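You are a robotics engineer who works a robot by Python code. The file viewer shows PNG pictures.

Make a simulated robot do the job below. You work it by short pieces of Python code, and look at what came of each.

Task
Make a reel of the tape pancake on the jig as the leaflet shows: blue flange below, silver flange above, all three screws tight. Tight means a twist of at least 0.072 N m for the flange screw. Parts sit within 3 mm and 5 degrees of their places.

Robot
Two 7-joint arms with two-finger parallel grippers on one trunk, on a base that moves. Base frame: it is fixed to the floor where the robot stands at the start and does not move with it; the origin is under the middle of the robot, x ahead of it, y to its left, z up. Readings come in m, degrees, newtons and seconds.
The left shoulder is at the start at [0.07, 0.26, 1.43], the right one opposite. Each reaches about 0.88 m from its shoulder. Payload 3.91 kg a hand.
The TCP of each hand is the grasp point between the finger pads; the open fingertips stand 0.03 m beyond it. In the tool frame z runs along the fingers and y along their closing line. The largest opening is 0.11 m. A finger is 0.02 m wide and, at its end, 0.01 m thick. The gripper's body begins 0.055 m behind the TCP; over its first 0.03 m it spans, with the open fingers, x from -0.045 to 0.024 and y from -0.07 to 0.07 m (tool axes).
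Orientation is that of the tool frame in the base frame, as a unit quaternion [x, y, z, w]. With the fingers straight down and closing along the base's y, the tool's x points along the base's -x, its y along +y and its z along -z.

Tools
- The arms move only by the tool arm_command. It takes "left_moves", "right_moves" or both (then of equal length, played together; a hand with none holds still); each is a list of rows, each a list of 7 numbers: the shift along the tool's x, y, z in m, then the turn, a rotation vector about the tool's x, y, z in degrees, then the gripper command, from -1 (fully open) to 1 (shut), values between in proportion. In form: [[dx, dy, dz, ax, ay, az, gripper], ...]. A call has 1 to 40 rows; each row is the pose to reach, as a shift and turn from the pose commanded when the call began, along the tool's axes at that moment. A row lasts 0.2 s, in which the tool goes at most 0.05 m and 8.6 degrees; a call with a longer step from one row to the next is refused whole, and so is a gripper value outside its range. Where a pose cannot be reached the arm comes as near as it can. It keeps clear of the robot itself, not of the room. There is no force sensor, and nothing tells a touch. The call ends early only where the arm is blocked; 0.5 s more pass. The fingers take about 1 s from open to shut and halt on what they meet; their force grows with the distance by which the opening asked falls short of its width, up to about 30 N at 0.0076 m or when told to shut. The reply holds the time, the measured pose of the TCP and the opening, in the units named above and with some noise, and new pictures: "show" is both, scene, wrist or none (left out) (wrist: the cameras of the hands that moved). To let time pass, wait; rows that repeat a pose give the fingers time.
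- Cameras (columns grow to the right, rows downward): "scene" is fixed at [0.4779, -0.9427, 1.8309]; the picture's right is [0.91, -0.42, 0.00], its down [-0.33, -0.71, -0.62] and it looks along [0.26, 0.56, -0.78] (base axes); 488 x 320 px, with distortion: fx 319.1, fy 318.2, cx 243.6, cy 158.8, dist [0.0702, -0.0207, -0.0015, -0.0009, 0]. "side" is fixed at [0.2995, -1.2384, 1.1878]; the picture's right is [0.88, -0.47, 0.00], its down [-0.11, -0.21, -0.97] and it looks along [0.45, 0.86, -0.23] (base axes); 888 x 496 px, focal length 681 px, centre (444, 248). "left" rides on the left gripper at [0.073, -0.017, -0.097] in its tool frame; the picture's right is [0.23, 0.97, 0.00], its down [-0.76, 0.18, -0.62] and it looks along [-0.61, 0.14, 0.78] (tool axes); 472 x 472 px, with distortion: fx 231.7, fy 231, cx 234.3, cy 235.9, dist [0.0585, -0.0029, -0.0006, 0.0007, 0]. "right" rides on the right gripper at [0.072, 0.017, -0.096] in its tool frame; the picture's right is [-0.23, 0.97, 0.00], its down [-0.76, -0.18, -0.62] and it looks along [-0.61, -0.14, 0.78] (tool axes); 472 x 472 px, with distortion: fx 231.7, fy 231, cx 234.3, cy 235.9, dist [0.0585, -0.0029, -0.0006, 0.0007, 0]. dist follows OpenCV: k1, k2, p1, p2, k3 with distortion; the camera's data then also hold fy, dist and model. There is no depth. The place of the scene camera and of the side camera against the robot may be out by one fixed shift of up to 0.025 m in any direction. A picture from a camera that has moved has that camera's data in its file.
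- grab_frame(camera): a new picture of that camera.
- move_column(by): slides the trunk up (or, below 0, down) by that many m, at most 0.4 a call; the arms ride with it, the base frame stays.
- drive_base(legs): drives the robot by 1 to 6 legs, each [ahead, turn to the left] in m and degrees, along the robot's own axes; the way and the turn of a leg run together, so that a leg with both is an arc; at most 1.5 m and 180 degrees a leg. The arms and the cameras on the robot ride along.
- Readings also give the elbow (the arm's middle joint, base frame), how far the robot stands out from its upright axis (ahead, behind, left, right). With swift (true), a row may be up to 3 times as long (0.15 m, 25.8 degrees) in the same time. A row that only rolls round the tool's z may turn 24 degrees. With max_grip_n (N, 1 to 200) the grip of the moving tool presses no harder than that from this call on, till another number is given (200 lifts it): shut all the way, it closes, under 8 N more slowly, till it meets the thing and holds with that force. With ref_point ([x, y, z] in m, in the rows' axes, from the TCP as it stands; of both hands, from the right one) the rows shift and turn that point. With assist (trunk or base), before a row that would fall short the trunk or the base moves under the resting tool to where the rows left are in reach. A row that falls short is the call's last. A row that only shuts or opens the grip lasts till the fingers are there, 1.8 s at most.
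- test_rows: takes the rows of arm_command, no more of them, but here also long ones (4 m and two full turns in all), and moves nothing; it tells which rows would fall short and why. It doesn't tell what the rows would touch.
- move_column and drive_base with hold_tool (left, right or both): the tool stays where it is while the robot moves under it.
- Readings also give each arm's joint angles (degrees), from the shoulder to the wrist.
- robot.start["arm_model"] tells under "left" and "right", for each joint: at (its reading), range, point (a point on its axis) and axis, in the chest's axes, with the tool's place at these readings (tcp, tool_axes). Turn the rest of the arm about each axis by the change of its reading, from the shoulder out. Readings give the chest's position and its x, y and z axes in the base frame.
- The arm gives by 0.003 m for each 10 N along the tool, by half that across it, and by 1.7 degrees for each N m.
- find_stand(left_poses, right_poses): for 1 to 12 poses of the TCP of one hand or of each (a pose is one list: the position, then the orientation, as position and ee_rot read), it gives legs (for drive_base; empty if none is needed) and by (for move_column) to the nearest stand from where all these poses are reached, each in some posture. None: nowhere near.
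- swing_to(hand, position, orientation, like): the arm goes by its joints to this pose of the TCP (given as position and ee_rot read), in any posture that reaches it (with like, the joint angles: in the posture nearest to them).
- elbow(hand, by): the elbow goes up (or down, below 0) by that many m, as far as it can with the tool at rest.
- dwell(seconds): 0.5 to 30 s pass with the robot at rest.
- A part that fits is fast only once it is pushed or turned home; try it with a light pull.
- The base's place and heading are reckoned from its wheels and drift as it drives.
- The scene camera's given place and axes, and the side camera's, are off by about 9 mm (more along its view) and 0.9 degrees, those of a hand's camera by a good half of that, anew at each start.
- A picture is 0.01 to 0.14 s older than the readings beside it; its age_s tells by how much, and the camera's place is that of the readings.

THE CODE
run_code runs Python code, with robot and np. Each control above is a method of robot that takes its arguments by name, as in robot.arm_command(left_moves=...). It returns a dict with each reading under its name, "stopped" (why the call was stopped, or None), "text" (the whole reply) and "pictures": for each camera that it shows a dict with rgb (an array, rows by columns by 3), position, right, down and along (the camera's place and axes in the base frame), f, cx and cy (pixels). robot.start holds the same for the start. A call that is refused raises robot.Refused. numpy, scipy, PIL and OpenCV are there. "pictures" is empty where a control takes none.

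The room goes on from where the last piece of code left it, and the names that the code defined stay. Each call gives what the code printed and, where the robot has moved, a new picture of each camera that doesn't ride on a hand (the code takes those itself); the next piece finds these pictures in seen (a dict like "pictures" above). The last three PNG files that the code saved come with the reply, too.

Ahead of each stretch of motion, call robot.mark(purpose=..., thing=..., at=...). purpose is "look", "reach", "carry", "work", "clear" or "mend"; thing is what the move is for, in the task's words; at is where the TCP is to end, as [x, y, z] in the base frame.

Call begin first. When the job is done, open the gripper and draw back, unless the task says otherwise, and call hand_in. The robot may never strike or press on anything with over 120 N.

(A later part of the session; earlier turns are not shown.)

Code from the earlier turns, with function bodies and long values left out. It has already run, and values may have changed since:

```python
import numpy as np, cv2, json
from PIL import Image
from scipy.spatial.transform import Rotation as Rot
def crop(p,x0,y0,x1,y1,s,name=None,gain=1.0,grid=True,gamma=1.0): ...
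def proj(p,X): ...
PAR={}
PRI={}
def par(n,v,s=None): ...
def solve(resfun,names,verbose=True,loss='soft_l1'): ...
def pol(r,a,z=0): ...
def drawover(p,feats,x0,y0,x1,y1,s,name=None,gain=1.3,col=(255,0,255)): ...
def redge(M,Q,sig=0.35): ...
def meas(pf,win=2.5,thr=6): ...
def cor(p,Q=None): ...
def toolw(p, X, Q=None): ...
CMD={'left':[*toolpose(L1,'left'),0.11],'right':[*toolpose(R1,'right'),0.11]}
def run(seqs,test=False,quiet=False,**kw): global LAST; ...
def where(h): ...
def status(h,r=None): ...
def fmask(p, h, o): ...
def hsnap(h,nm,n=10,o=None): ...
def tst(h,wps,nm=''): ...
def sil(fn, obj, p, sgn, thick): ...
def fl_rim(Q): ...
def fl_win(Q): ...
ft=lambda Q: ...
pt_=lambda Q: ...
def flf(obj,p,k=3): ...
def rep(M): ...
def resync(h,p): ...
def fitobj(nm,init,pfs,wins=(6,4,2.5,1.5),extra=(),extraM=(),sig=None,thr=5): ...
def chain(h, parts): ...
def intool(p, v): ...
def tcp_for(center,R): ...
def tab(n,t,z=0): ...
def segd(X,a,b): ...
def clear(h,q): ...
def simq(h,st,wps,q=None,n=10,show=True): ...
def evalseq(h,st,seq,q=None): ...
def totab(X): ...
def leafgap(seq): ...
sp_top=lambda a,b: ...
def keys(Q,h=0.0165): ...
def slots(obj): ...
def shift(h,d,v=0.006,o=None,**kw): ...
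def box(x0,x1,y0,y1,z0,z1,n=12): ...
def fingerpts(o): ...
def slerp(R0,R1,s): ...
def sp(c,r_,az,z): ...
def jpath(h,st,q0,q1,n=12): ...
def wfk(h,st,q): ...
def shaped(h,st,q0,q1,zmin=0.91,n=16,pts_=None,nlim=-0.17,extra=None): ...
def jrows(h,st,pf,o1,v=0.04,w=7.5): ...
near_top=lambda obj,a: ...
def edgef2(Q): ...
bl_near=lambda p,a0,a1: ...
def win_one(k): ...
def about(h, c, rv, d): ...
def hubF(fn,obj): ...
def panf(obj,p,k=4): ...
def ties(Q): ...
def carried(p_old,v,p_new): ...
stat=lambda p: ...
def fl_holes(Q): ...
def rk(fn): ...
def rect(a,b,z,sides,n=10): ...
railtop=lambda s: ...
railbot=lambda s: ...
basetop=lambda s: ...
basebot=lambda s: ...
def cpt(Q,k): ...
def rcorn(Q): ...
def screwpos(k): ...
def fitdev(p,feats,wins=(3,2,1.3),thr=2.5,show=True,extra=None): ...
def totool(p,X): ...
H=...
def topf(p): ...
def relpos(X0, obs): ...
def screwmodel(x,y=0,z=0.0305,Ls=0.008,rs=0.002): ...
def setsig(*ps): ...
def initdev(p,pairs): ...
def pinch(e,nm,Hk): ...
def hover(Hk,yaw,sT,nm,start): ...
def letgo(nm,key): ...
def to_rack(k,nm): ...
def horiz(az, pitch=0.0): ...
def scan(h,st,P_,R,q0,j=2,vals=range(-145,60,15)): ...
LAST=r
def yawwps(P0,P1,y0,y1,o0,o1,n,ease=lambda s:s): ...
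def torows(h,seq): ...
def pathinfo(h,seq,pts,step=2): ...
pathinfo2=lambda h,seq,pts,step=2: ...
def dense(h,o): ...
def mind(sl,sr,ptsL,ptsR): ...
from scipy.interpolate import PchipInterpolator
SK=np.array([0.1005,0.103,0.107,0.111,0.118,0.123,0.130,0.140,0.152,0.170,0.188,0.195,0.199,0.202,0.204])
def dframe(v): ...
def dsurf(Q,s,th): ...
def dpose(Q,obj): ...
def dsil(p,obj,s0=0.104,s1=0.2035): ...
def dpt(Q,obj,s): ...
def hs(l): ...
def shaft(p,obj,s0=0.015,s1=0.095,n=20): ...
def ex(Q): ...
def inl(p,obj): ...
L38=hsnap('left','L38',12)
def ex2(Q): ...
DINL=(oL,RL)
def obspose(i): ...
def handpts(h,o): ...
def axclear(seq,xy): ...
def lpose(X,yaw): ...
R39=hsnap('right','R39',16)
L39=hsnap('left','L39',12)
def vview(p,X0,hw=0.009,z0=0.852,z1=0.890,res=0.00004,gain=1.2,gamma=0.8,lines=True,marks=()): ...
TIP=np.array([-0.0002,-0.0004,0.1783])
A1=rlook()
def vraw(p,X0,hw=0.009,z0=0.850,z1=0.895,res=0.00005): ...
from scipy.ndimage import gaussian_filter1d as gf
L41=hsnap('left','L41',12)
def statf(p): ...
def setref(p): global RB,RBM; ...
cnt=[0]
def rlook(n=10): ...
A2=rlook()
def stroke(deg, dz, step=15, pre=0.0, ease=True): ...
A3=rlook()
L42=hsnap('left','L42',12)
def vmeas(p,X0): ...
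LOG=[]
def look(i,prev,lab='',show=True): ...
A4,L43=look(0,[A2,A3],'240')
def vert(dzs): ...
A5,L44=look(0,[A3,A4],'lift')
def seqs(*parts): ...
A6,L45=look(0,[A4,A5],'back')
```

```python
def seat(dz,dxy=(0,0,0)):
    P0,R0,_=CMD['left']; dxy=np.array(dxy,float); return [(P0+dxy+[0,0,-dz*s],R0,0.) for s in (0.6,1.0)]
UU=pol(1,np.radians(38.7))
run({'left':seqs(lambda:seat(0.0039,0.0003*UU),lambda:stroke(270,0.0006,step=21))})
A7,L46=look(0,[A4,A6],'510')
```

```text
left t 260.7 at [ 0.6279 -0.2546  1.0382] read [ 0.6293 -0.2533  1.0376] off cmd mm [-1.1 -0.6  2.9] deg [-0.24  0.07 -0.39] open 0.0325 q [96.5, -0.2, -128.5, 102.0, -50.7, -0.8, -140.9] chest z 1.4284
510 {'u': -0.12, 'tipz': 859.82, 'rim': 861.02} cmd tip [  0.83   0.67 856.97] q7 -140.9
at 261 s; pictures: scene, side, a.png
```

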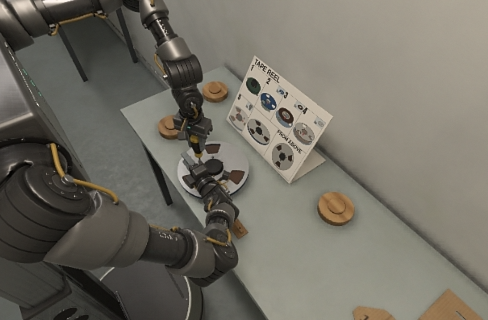

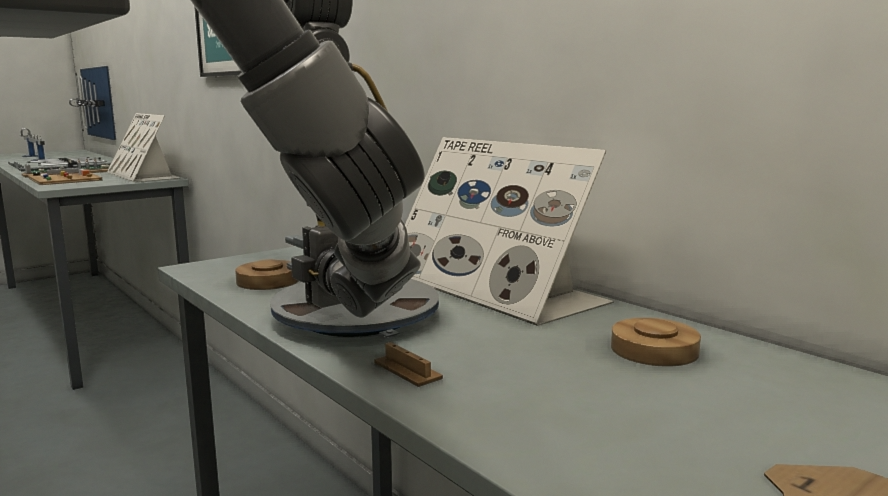

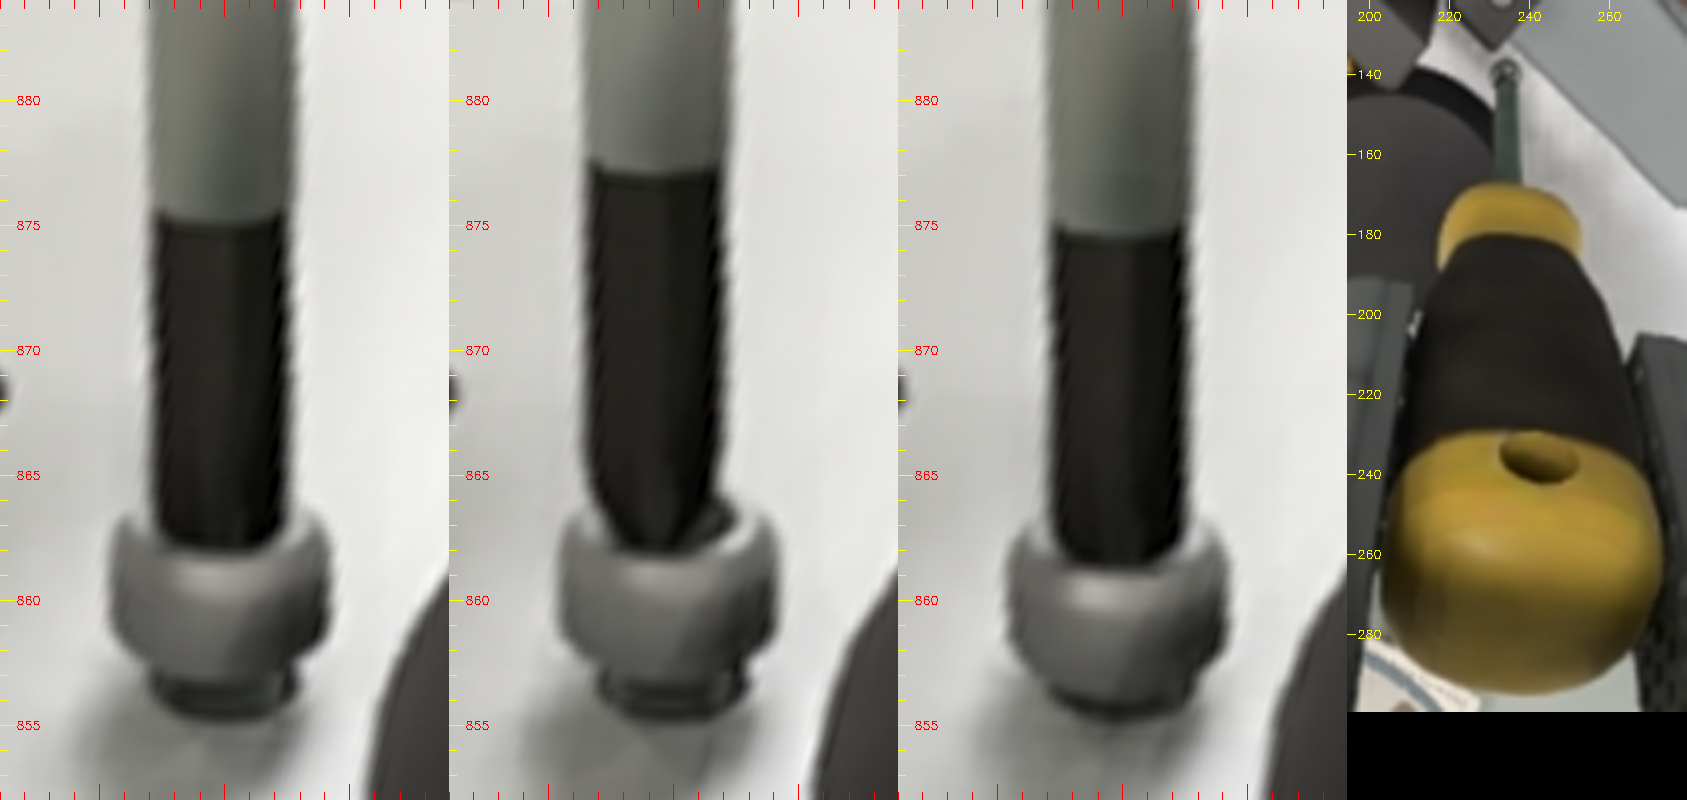

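```python
def hroll(l):
    # roll of the handle in the grip, from the hanging hole; also the handle's end row (axial slip)
    im=np.asarray(l['rgb'],np.float32); q=cor(l); th=np.radians(np.arange(-75,75.1,0.5)); ss=np.arange(0.1915,0.1950,0.0005)
    S_,T_=np.meshgrid(ss,th+np.pi,indexing='ij'); X=dsurf(PAR,S_,T_).reshape(-1,3)@DINL[1].T+DINL[0]
    uv=proj(q,toolw(l,X)).reshape(len(ss),-1,2).astype(np.float32); g=cv2.remap(im[...,0],uv[...,0],uv[...,1],cv2.INTER_LINEAR).mean(0)
    g=gf(np.log(g+5),2,order=1); w=58; sc=g[w:]-g[:-w]; k=np.argmax(gf(sc,3)); a=np.argmin(g[max(k-12,0):k+13])+max(k-12,0); b=np.argmax(g[k+w-12:k+w+13])+k+w-12
    col=gf(im[280:299,232:242,0].mean(1)/(im[280:299,232:242,2].mean(1)+10),0.7,order=1); j=np.argmin(col); e=280+j+0.5*(col[j-1]-col[j+1])/(col[j-1]-2*col[j]+col[j+1]) if 0<j<18 else np.nan
    return round(float(np.degrees(th[a]+th[b])/2),1),round(float(np.degrees(th[b]-th[a])),1),round(float(e),2)
for l in (L38,L39,L41,L42,L43,L44,L45,L46): print(hroll(l),end=' ')
print()
def cycle(deg=270,back=270,lift=0.0065,extra=0.,dxy=(0,0,0),step=21):
    return seqs(lambda:vert([lift*0.6,lift]),lambda:stroke(-back,0,step=23),lambda:seat(lift*0.55,dxy),lambda:vert([-lift*0.45-extra]),lambda:stroke(deg,0.0008*deg/360,step=step))
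prev=A7
for k,lab in enumerate(('780','1050')):
    run({'left':cycle()})
    p,l=look(0,[A7,prev],lab); print(hroll(l)); 
    m0,m1=LOG[-2][4],LOG[-1][4]; prev=p
    if not 0.4<m0['rim']-m1['rim']<0.8: print('unexpected'); break
```

```text
(3.7, 27.5, 293.9) (3.8, 26.5, 293.74) (3.8, 26.5, 293.79) (5.5, 22.0, 293.85) (5.2, 22.5, 294.02) (5.2, 22.5, 294.01) (3.8, 26.5, 293.95) (4.8, 22.5, 294.22) 
left t 267.6 at [ 0.628  -0.2526  1.0367] read [ 0.6296 -0.2536  1.0379] off cmd mm [-1.1  1.4  2.1] deg [-0.41  0.46  0.01] open 0.0326 q [95.8, -0.2, -128.5, 101.2, -50.8, -0.9, -141.1] chest z 1.4324
780 {'u': -0.09, 'tipz': 859.07, 'rim': 860.4} cmd tip [  0.83   0.67 856.37] q7 -141.1
(4.2, 22.5, 294.5)
left t 274.4 at [ 0.6275 -0.2536  1.0367] read [ 0.6273 -0.2535  1.0365] off cmd mm [-1.5  0.4  2.6] deg [-0.13  0.06  0.02] open 0.0322 q [96.4, -0.7, -129.2, 101.7, -50.2, -1.0, -140.4] chest z 1.4309
1050 {'u': -0.05, 'tipz': 858.53, 'rim': 859.76} cmd tip [  0.83   0.67 855.77] q7 -140.4
(3.7, 22.5, 294.78)
at 274 s; pictures: scene, side, a.png
```

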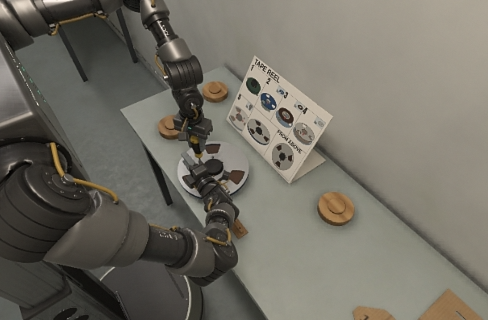

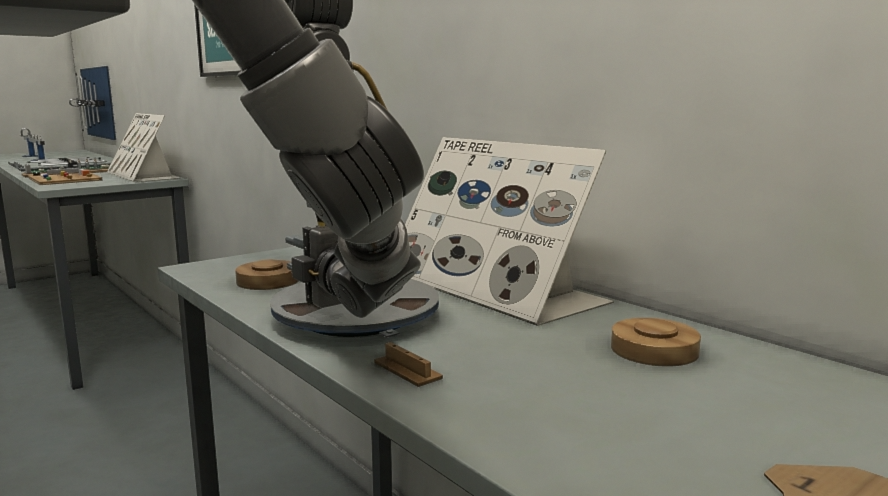

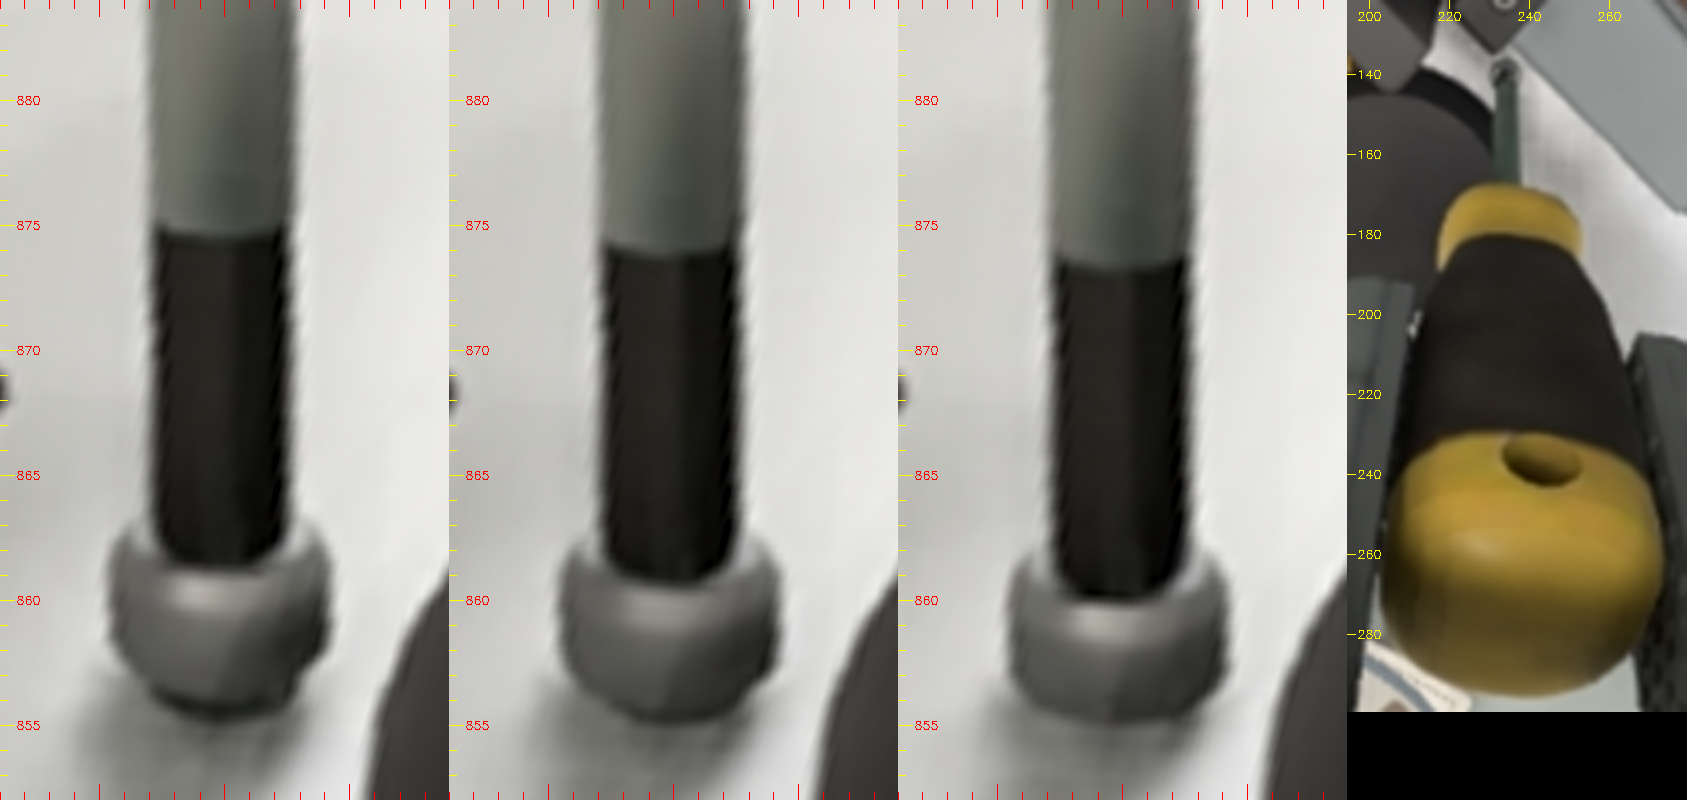

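```python
run({'left':cycle(deg=180,extra=0.0002)})
p1,l=look(0,[prev],'1230'); print(hroll(l))
if 0.25<LOG[-2][4]['rim']-LOG[-1][4]['rim']<0.55 and abs(hroll(l)[0]-3.5)<2:
    run({'left':stroke(90,0.0002,step=18)})
    p2,l=look(0,[prev,p1],'1320'); print(hroll(l)); prev=p2
```

```text
left t 280.5 at [ 0.6285 -0.254   1.036 ] read [ 0.628  -0.2549  1.0353] off cmd mm [-0.8  0.6  2.5] deg [-0.48  0.04  0.15] open 0.0321 q [94.2, 1.1, -125.5, 101.3, -54.0, -2.4, -51.9] chest z 1.4308
1230 {'u': -0.05, 'tipz': 858.11, 'rim': 859.31} cmd tip [  0.83   0.67 855.17] q7 -51.9
(0.3, 25.5, 295.04)
at 281 s; pictures: scene, side, a.png
```

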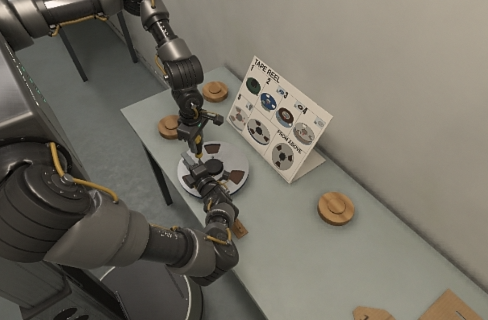

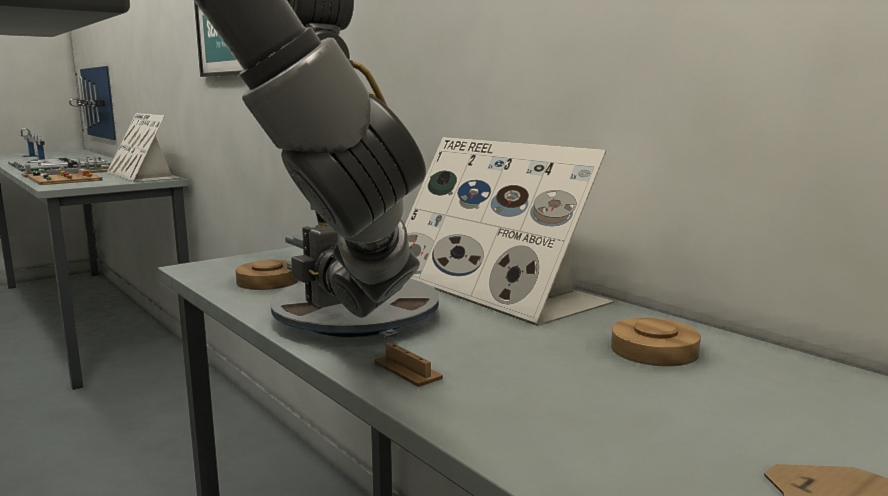

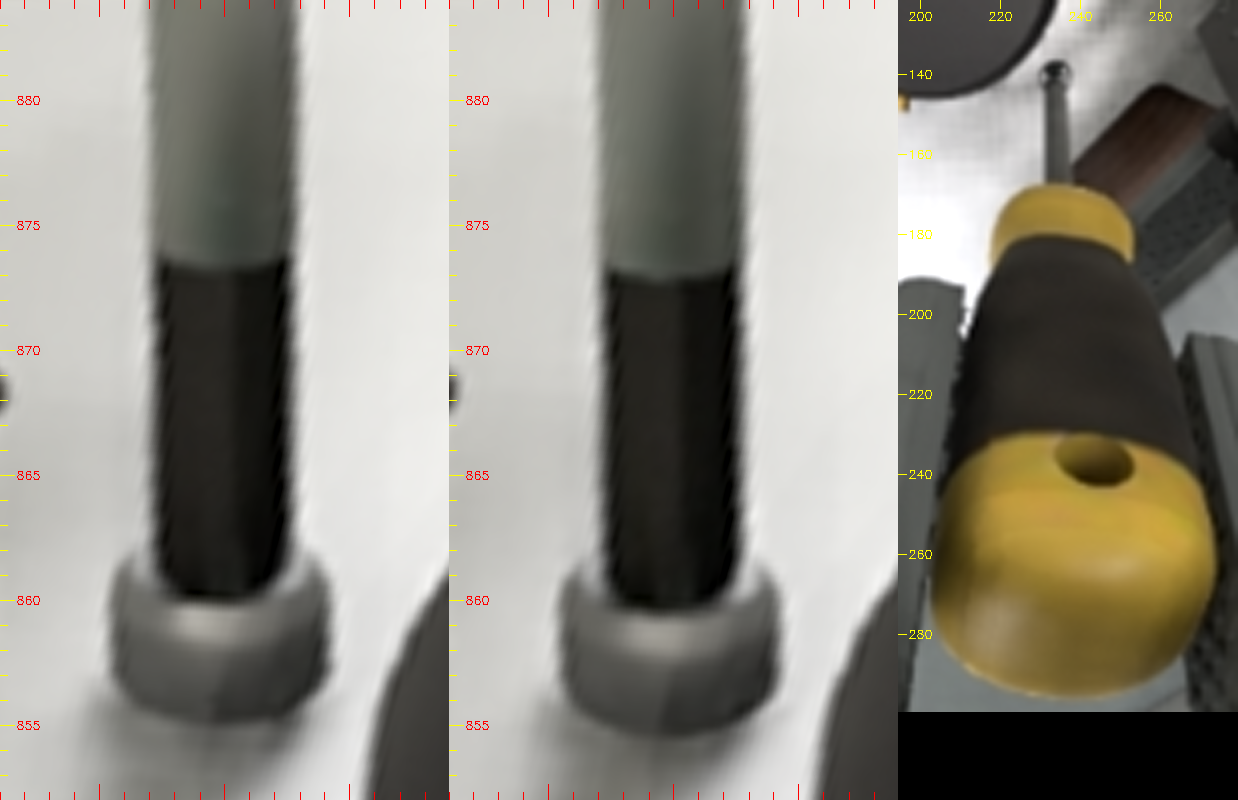

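```python
par('hole',[0.1905,0.0045],[0.001,0.0005])
def holerim(obj,side=-1):
    a=np.radians(np.linspace(-10,190,26))
    def pts(Q,a):
        s=Q['hole'][0]+Q['hole'][1]*np.sin(a); y=Q['hole'][1]*np.cos(a); r=PchipInterpolator(SK,Q['prof'])(s); e=Q['pexp'][0]
        return np.stack([side*(r**e-abs(y)**e)**(1/e),y,s],1)
    def fn(Q):
        o,R=dpose(Q,obj); X=pts(Q,a); T=pts(Q,a+1e-3)-X; return X@R.T+o,(T/np.linalg.norm(T,axis=1,keepdims=True))@R.T
    return fn
def gripfit(l,init=None,fithole=False,side=-1,show=False):
    # the driver's pose in the left tool: dx,dy at the handle, slide up, tilt x, tilt y, roll
    par('g',np.zeros(6) if init is None else init,[.0005,.0003,.003,.02,.01,1.0]); PRI['g'][[0,1,3,4]]=0
    def obj(Q):
        g=Q['g']; R=Rot.from_rotvec([g[3],g[4],0]).as_matrix()@DINL[1]@Rot.from_euler('z',g[5]).as_matrix(); c=DINL[0]+DINL[1][:,2]*0.175+[g[0],g[1],-g[2]]
        o=toolw(l,c-R[:,2]*0.175); return o,(toolw(l,np.eye(3))-toolw(l,[0,0,0.])).T@R
    l2=dict(l); l2.pop('mask',None)
    for w in (3,2,1.3):
        M=meas([(l2,[dsil(l2,obj,0.196),dsil(l2,obj,0.104,0.116),holerim(obj,side),shaft(l2,obj,0.015,0.06)])],w,4)
        solve(lambda Q:redge(M,Q,0.3),['g']+(['hole'] if fithole else []),verbose=False,loss='cauchy')
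    g=PAR['g']; o,R=obj(PAR)
    if show: drawover(l2,[dsil(l2,obj,0.196),dsil(l2,obj,0.104,0.116),holerim(obj,side),shaft(l2,obj,0.015,0.06)],195,122,280,305,7,'b.png')
    return dict(roll=round(float(np.degrees(g[5])),1),slide=round(float(g[2]*1e3),2),tip=np.round(totool(l,o)*1e3,1),g=g.copy())
print(gripfit(L39,fithole=True),PAR['hole'])
for x in [e[3] for e in LOG]: r_=gripfit(x); print(r_['roll'],r_['slide'],r_['tip'])
run({'left':stroke(90,0.0002,step=18)})
p2,l=look(0,[prev,p1],'1320'); print(gripfit(l,show=True)); prev=p2
```

```text
{'roll': 3.7, 'slide': 0.08, 'tip': array([ -0.3,  -0.4, 176.7]), 'g': array([ 0.0005, -0.0002,  0.0001, -0.0012, -0.0034,  0.064 ])} [0.1916 0.0043]
3.7 -0.08 [  0.3  -0.9 176.9]
3.7 -0.09 [  0.5  -0.9 176.9]
4.2 -0.2 [  0.1  -0.5 177. ]
3.0 0.05 [ -0.1  -1.2 176.7]
2.4 0.19 [ -0.3  -1.  176.6]
1.9 0.31 [  0.2  -1.3 176.5]
2.1 -0.06 [ -0.7  -1.3 176.8]
left t 282.2 at [ 0.6287 -0.2548  1.0362] read [ 0.6284 -0.2545  1.0351] off cmd mm [-0.3 -0.7  3. ] deg [-0.37  0.24 -0.26] open 0.0321 q [95.0, 0.1, -127.6, 101.0, -51.9, -1.5, -141.8] chest z 1.4317
1320 {'u': -0.07, 'tipz': 857.89, 'rim': 859.19} cmd tip [  0.83   0.67 854.97] q7 -141.8
{'roll': 1.3, 'slide': 0.46, 'tip': array([ -0.4,  -0.7, 176.3]), 'g': array([ 0.0004, -0.0001,  0.0005,  0.001 , -0.0032,  0.0222])}
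at 282 s; pictures: scene, side, a.png, b.png
```

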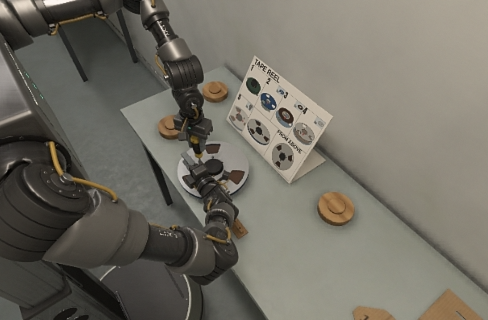

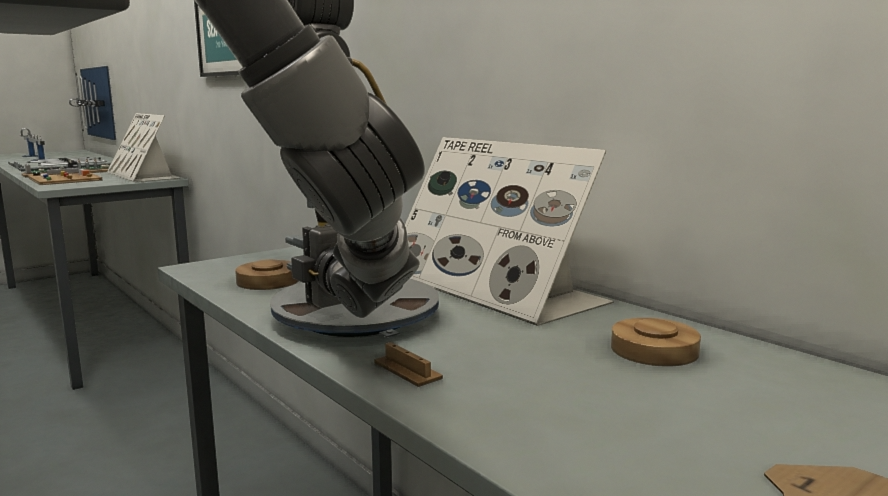

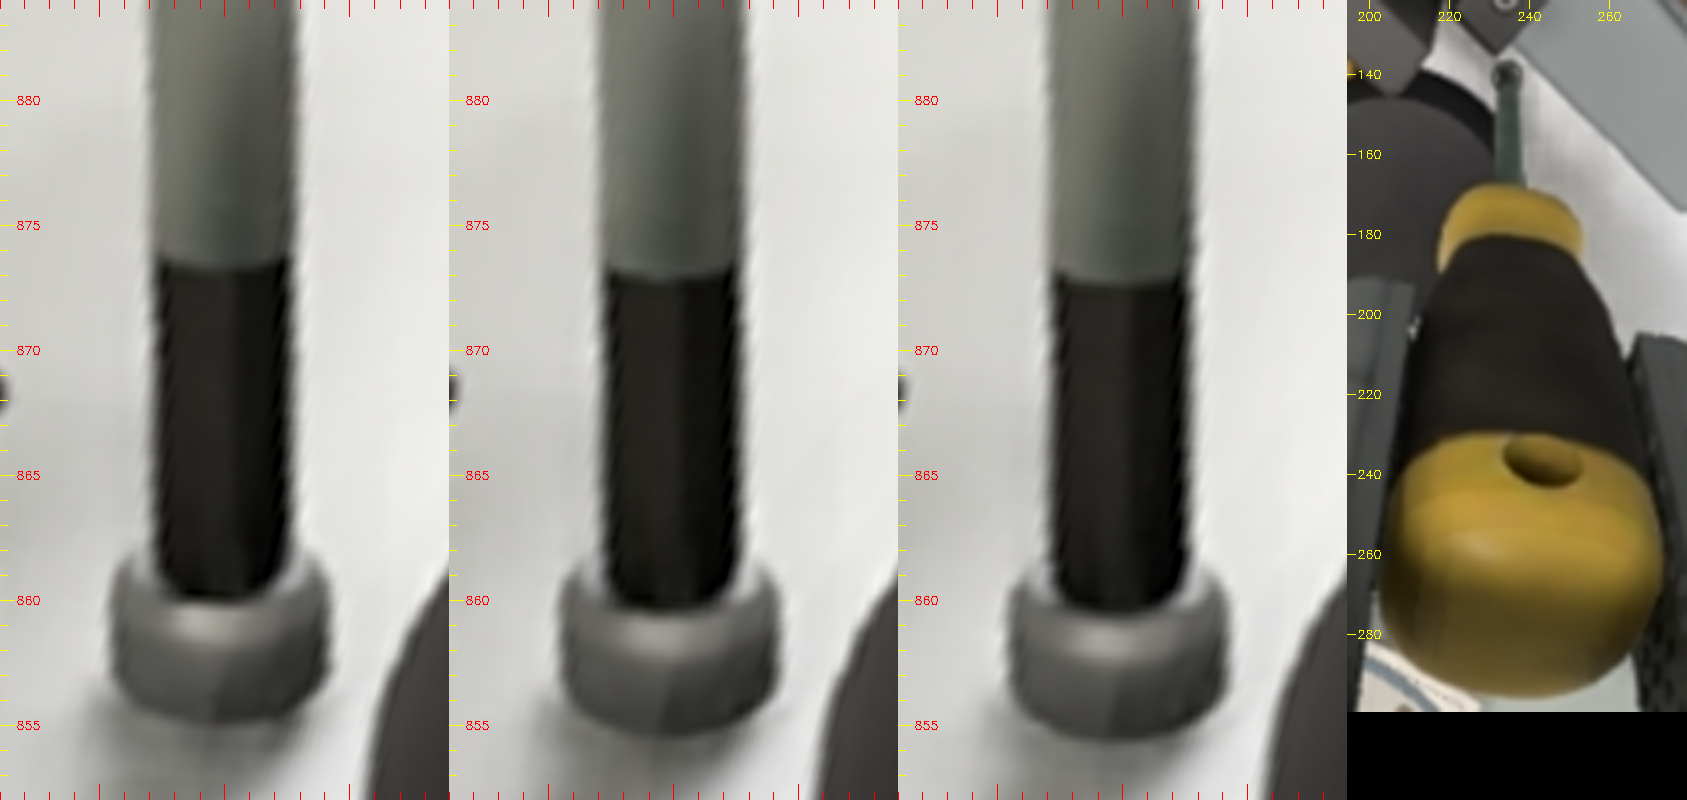

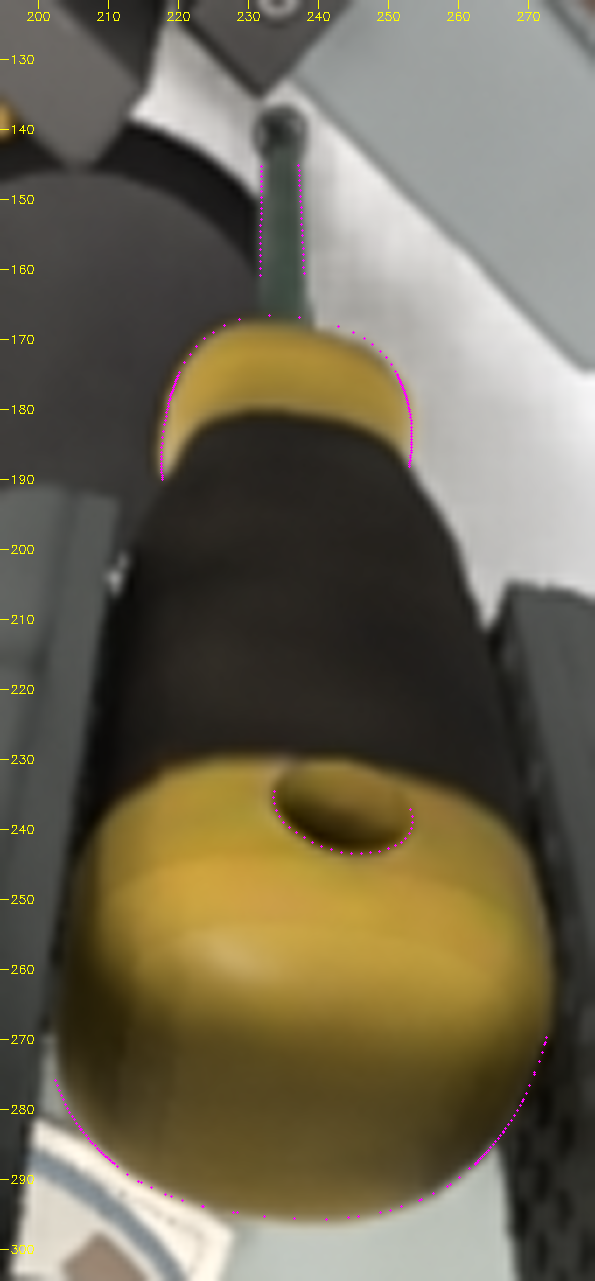

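```python
def lfull(l):
    fitdev(l,topf(l),show=False); Rt=(toolw(l,np.eye(3))-toolw(l,[0,0,0.])).T
    return np.round(np.degrees(Rot.from_matrix(Rt@CMD['left'][1].T).as_rotvec()),2)
tot=1320; hist=[prev]
run({'left':cycle(deg=60,extra=0.0001,step=15)},quiet=True); tot+=60
while True:
    p,l=look(0,hist[-2:],str(tot)); g=gripfit(l); hist.append(p); print('   ',g['roll'],g['slide'],LAST['left_opening'],lfull(l))
    m0,m1=LOG[-2][4],LOG[-1][4]
    if abs(g['roll']-1)>3 or m1['tipz']>m0['tipz']+0.15 or tot>=1560: break
    run({'left':stroke(30,0.00007,step=15)},quiet=True); tot+=30
```

```text
1380 {'u': -0.19, 'tipz': 857.69, 'rim': 859.13} cmd tip [  0.83   0.67 854.74] q7 63.2
    1.7 0.66 0.0322 [-0.33  0.26 -0.03]
1410 {'u': -0.22, 'tipz': 857.62, 'rim': 858.9} cmd tip [  0.83   0.67 854.67] q7 34.2
    1.3 0.43 0.0322 [-0.27  0.23 -0.02]
1440 {'u': -0.26, 'tipz': 857.57, 'rim': 858.94} cmd tip [  0.83   0.67 854.6 ] q7 6.3
    0.4 1.3 0.0322 [-0.21  0.11 -0.01]
1470 {'u': -0.17, 'tipz': 857.58, 'rim': 858.85} cmd tip [  0.83   0.67 854.53] q7 -22.5
    2.0 -0.15 0.0322 [-0.27  0.14  0.15]
1500 {'u': -0.15, 'tipz': 857.59, 'rim': 858.85} cmd tip [  0.83   0.67 854.46] q7 -51.3
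    1.7 0.13 0.0322 [-0.38 -0.17  0.13]
1530 {'u': -0.08, 'tipz': 857.61, 'rim': 858.87} cmd tip [  0.83   0.67 854.39] q7 -81.3
    2.2 0.67 0.0322 [-0.36  0.14  0.69]
1560 {'u': -0.01, 'tipz': 857.7, 'rim': 858.88} cmd tip [  0.83   0.67 854.32] q7 -111.7
    12.0 0.83 0.0334 [-0.52  0.24  0.48]
at 293 s; pictures: scene, side, a.png
```

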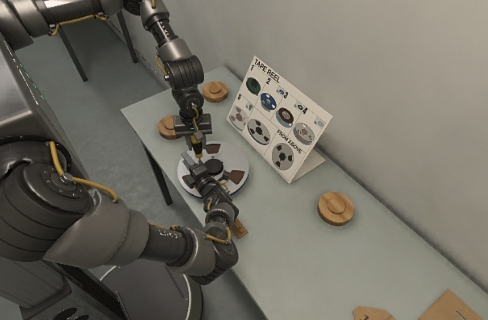

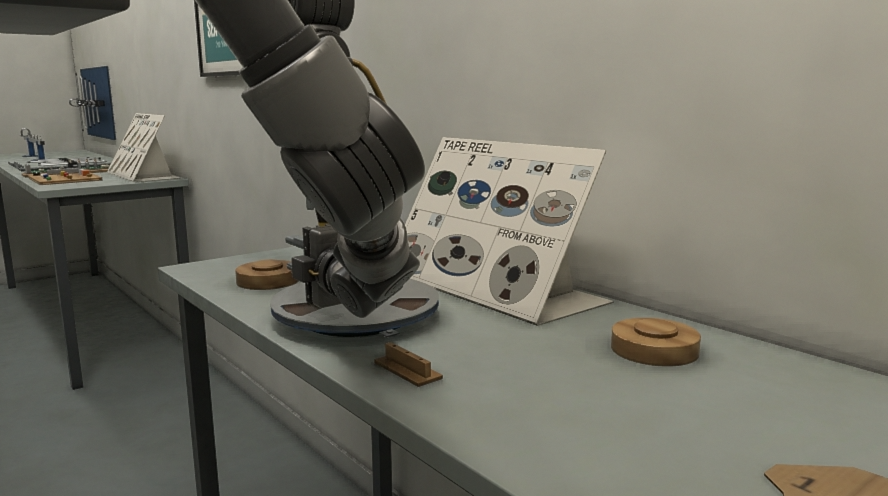

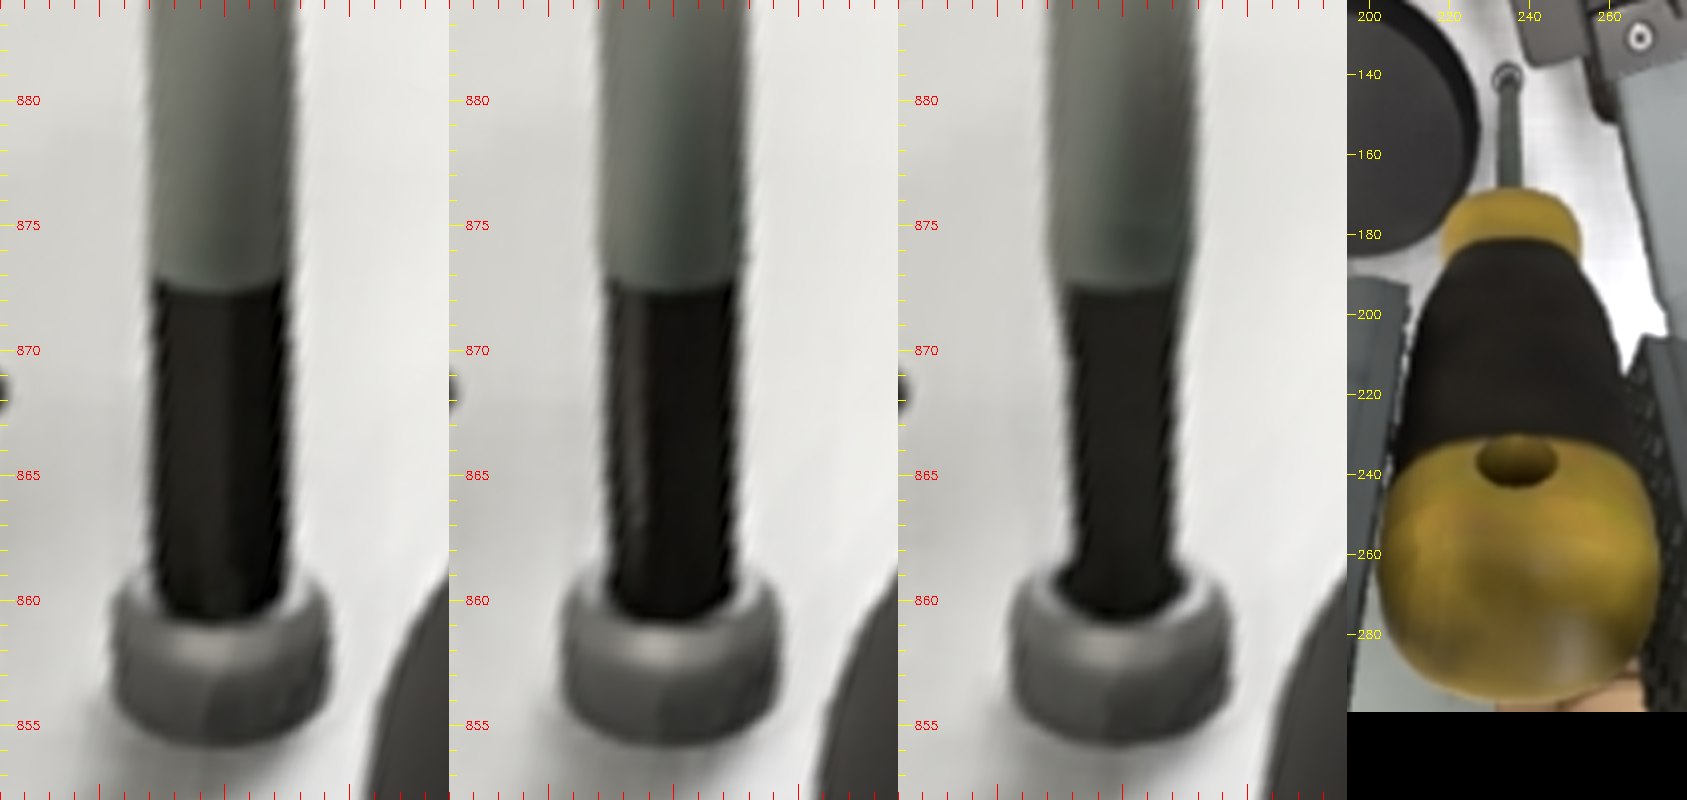

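```python
def flow(a,b,box):
    x0,y0,x1,y1=box; A=np.asarray(a['rgb'],np.float32).mean(2); B=np.asarray(b['rgb'],np.float32).mean(2)
    w=np.eye(2,3,dtype=np.float32); m=np.zeros(A.shape,np.uint8); m[y0:y1,x0:x1]=1
    cc,w=cv2.findTransformECC(A[y0:y1,x0:x1].copy(),B[y0:y1,x0:x1].copy(),w,cv2.MOTION_TRANSLATION,(3,60,1e-6),None,1); return np.round(w[:,2],2)
ref=[e for e in LOG if e[1]=='1410'][0][2]
for e in LOG[-7:]:
    p=e[2]; print(e[1],'stand',flow(ref,p,(268,60,318,105)),'far table',flow(ref,p,(222,5,270,70)),'window corner',flow(ref,p,(362,178,400,215)),'window near',flow(ref,p,(405,205,440,250)),'spindle',flow(ref,p,(345,90,380,135)),p['shift'],e[6])
for e in LOG[-7:]:
    l=e[3]; print(e[1],'reported yaw',np.round(np.degrees(np.arctan2(-l['tR'][1,0],-l['tR'][0,0])),2),'dev',np.round(np.degrees(PAR['d_'+l['dev']][3:]),2))
print(np.degrees(np.arctan2(-CMD['left'][1][1,0],-CMD['left'][1][0,0])))
crop(LOG[-1][3],0,0,472,472,3,'b.png');
```

```text
1380 stand [-0.34  0.35] far table [-0.06  0.08] window corner [-0.68  0.67] window near [-1.26  0.44] spindle [-0.6  1.4] [-0.74  0.06  0.13 -1.06 -0.5   0.11] [87.1, 4.9, -114.4, 99.2, -65.8, -6.4, 63.2]
1410 stand [-0.  0.] far table [0. 0.] window corner [-0. -0.] window near [-0. -0.] spindle [-0. -0.] [-1.23  0.34  0.25 -0.82 -0.12 -0.1 ] [88.9, 3.9, -117.4, 99.5, -62.8, -5.2, 34.2]
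1440 stand [ 0.52 -0.33] far table [ 0.37 -0.29] window corner [ 0.75 -0.31] window near [ 1.   -0.28] spindle [ 1.05 -0.48] [-1.18  0.17  0.64 -0.12 -0.21 -0.17] [91.8, 2.5, -121.6, 100.5, -58.5, -3.5, 6.3]
1470 stand [0.04 0.  ] far table [ 0.08 -0.04] window corner [0.01 0.12] window near [-0.02  0.15] spindle [0.21 0.49] [-1.03  0.23  0.33 -0.62  0.24 -0.25] [93.7, 1.4, -124.8, 100.9, -54.9, -2.3, -22.5]
1500 stand [0.03 0.21] far table [0.07 0.08] window corner [-0.15  0.15] window near [-0.53 -0.09] spindle [-0.1   0.78] [-0.77 -0.07  0.44 -0.87  0.42 -0.09] [95.1, 0.7, -126.5, 101.7, -52.9, -2.0, -51.3]
1530 stand [-0.03 -0.17] far table [ 0.05 -0.07] window corner [-0.14 -0.46] window near [-0.4  -0.69] spindle [-0.12 -0.29] [-1.04 -0.12  0.43 -1.1   0.34  0.29] [94.6, 0.5, -127.0, 100.9, -52.5, -1.9, -81.3]
1560 stand [-0.13  0.24] far table [0.02 0.03] window corner [-0.4  0.4] window near [-0.76  0.33] spindle [-0.31  1.25] [-0.59  0.07  0.38 -1.39  0.9   0.05] [94.2, 0.8, -126.4, 100.9, -53.2, -2.1, -111.7]
1380 reported yaw -109.19 dev [-0.04 -0.03  0.16]
1410 reported yaw -139.15 dev [0.03 0.03 0.13]
1440 reported yaw -169.13 dev [0.02 0.01 0.12]
1470 reported yaw 161.01 dev [0.05 0.02 0.14]
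1500 reported yaw 131.06 dev [-0.02  0.01  0.07]
1530 reported yaw 101.61 dev [-0.01 -0.05  0.09]
1560 reported yaw 71.42 dev [-0.04  0.03  0.06]
71.00000000000006
at 293 s; pictures: b.png
```

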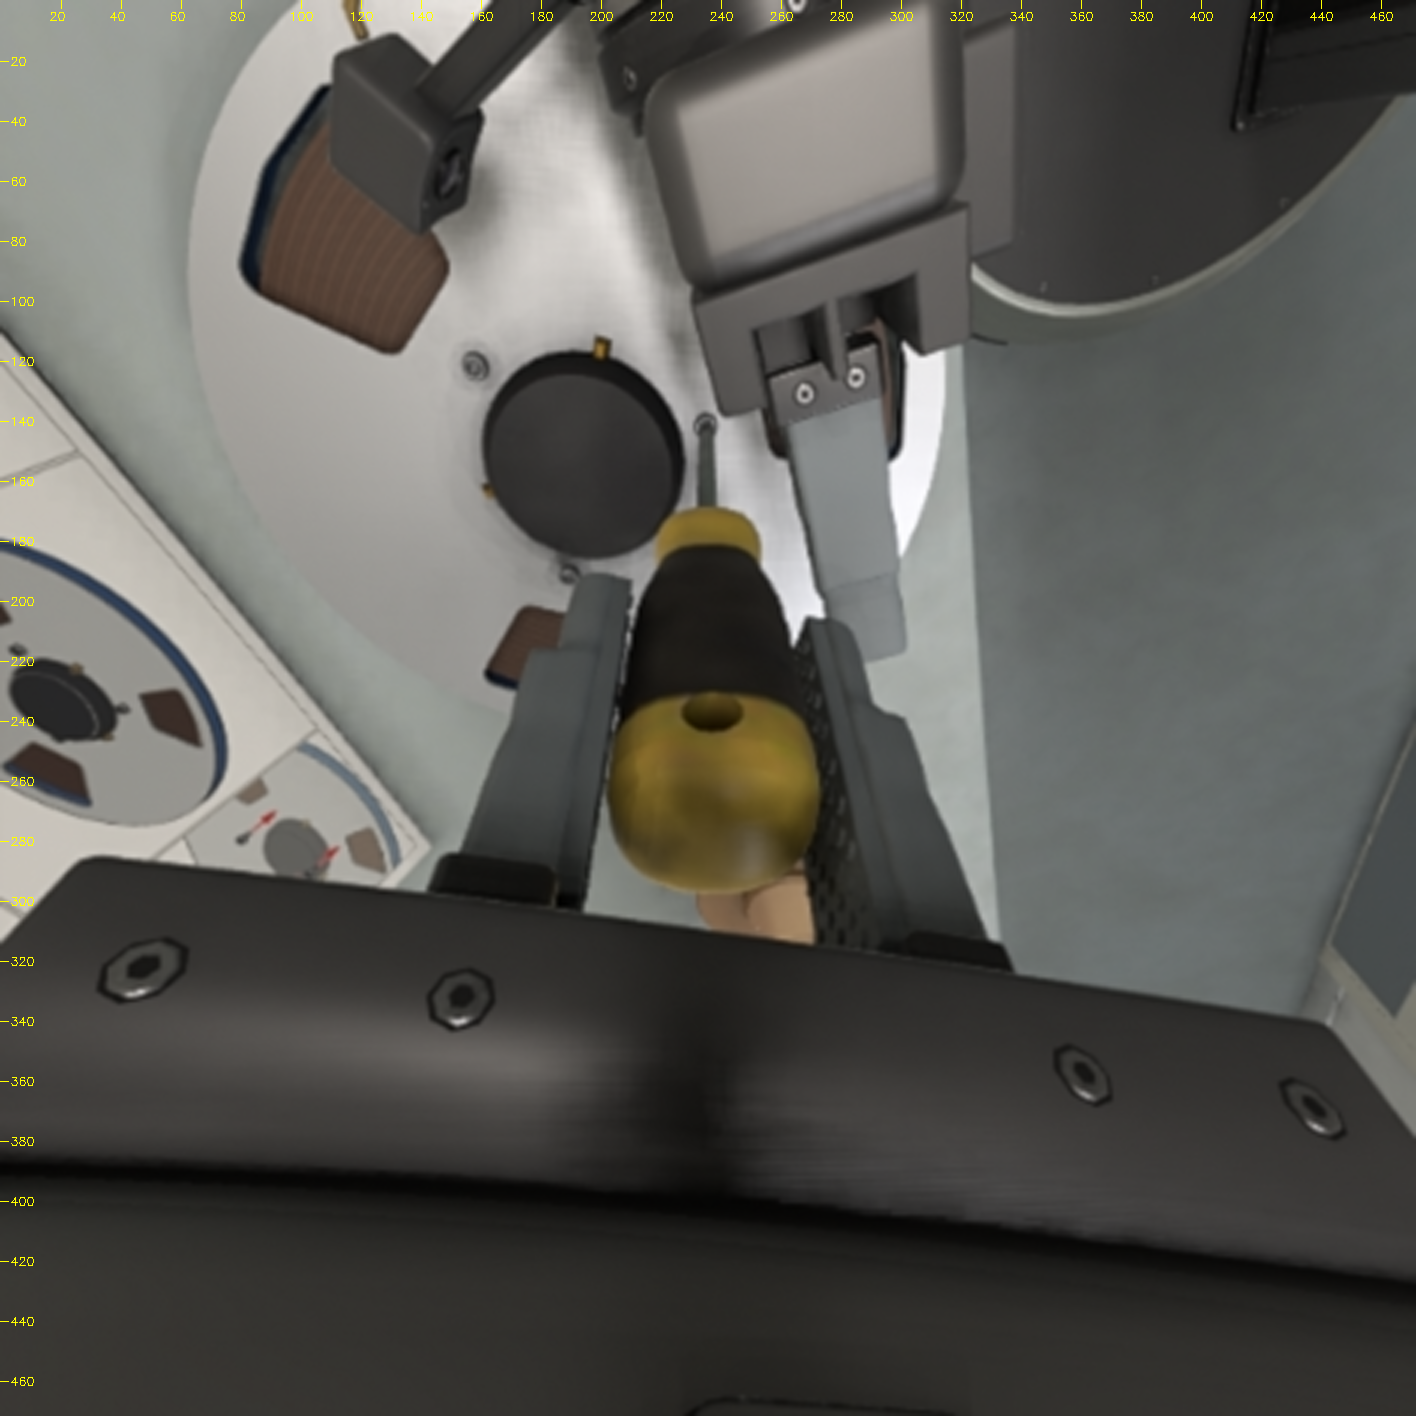

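```python
robot.mark(purpose='clear',thing='front screw',at=[0.6286,-0.2549,1.058])
run({'left':vert([0.005,0.014,0.024])})
p,l=look(0,[hist[-1]],'out'); g=gripfit(l,init=np.r_[np.zeros(5),np.radians(12)],show=True); print(g,lfull(l))
print('tip by left',toolw(l,TIP)-H[0]); S0END=p
Image.fromarray(hs([vview(x,H[0],res=0.00003,z0=0.852,z1=0.896) for x in (R39,A5,p)])).save('a.png')
```

```text
left t 293.7 at [ 0.6281 -0.2521  1.0566] read [ 0.6273 -0.2513  1.0575] off cmd mm [-0.9  2.2 -0. ] deg [-0.3   0.25 -0.04] open 0.0334 q [96.8, 1.5, -125.0, 103.4, -54.3, -0.7, -110.7] chest z 1.4327
out {'u': 0.48, 'tipz': 855.31, 'rim': 862.31} cmd tip [  0.83   0.67 878.32] q7 -110.7
{'roll': 12.5, 'slide': 0.67, 'tip': array([  0.3,  -1.2, 176.1]), 'g': array([0.0003, 0.0001, 0.0007, 0.0051, 0.0013, 0.218 ])} [-0.3   0.15 -0.06]
tip by left [-0.0004  0.0006  0.0201]
at 294 s; pictures: scene, side, b.png, a.png
```

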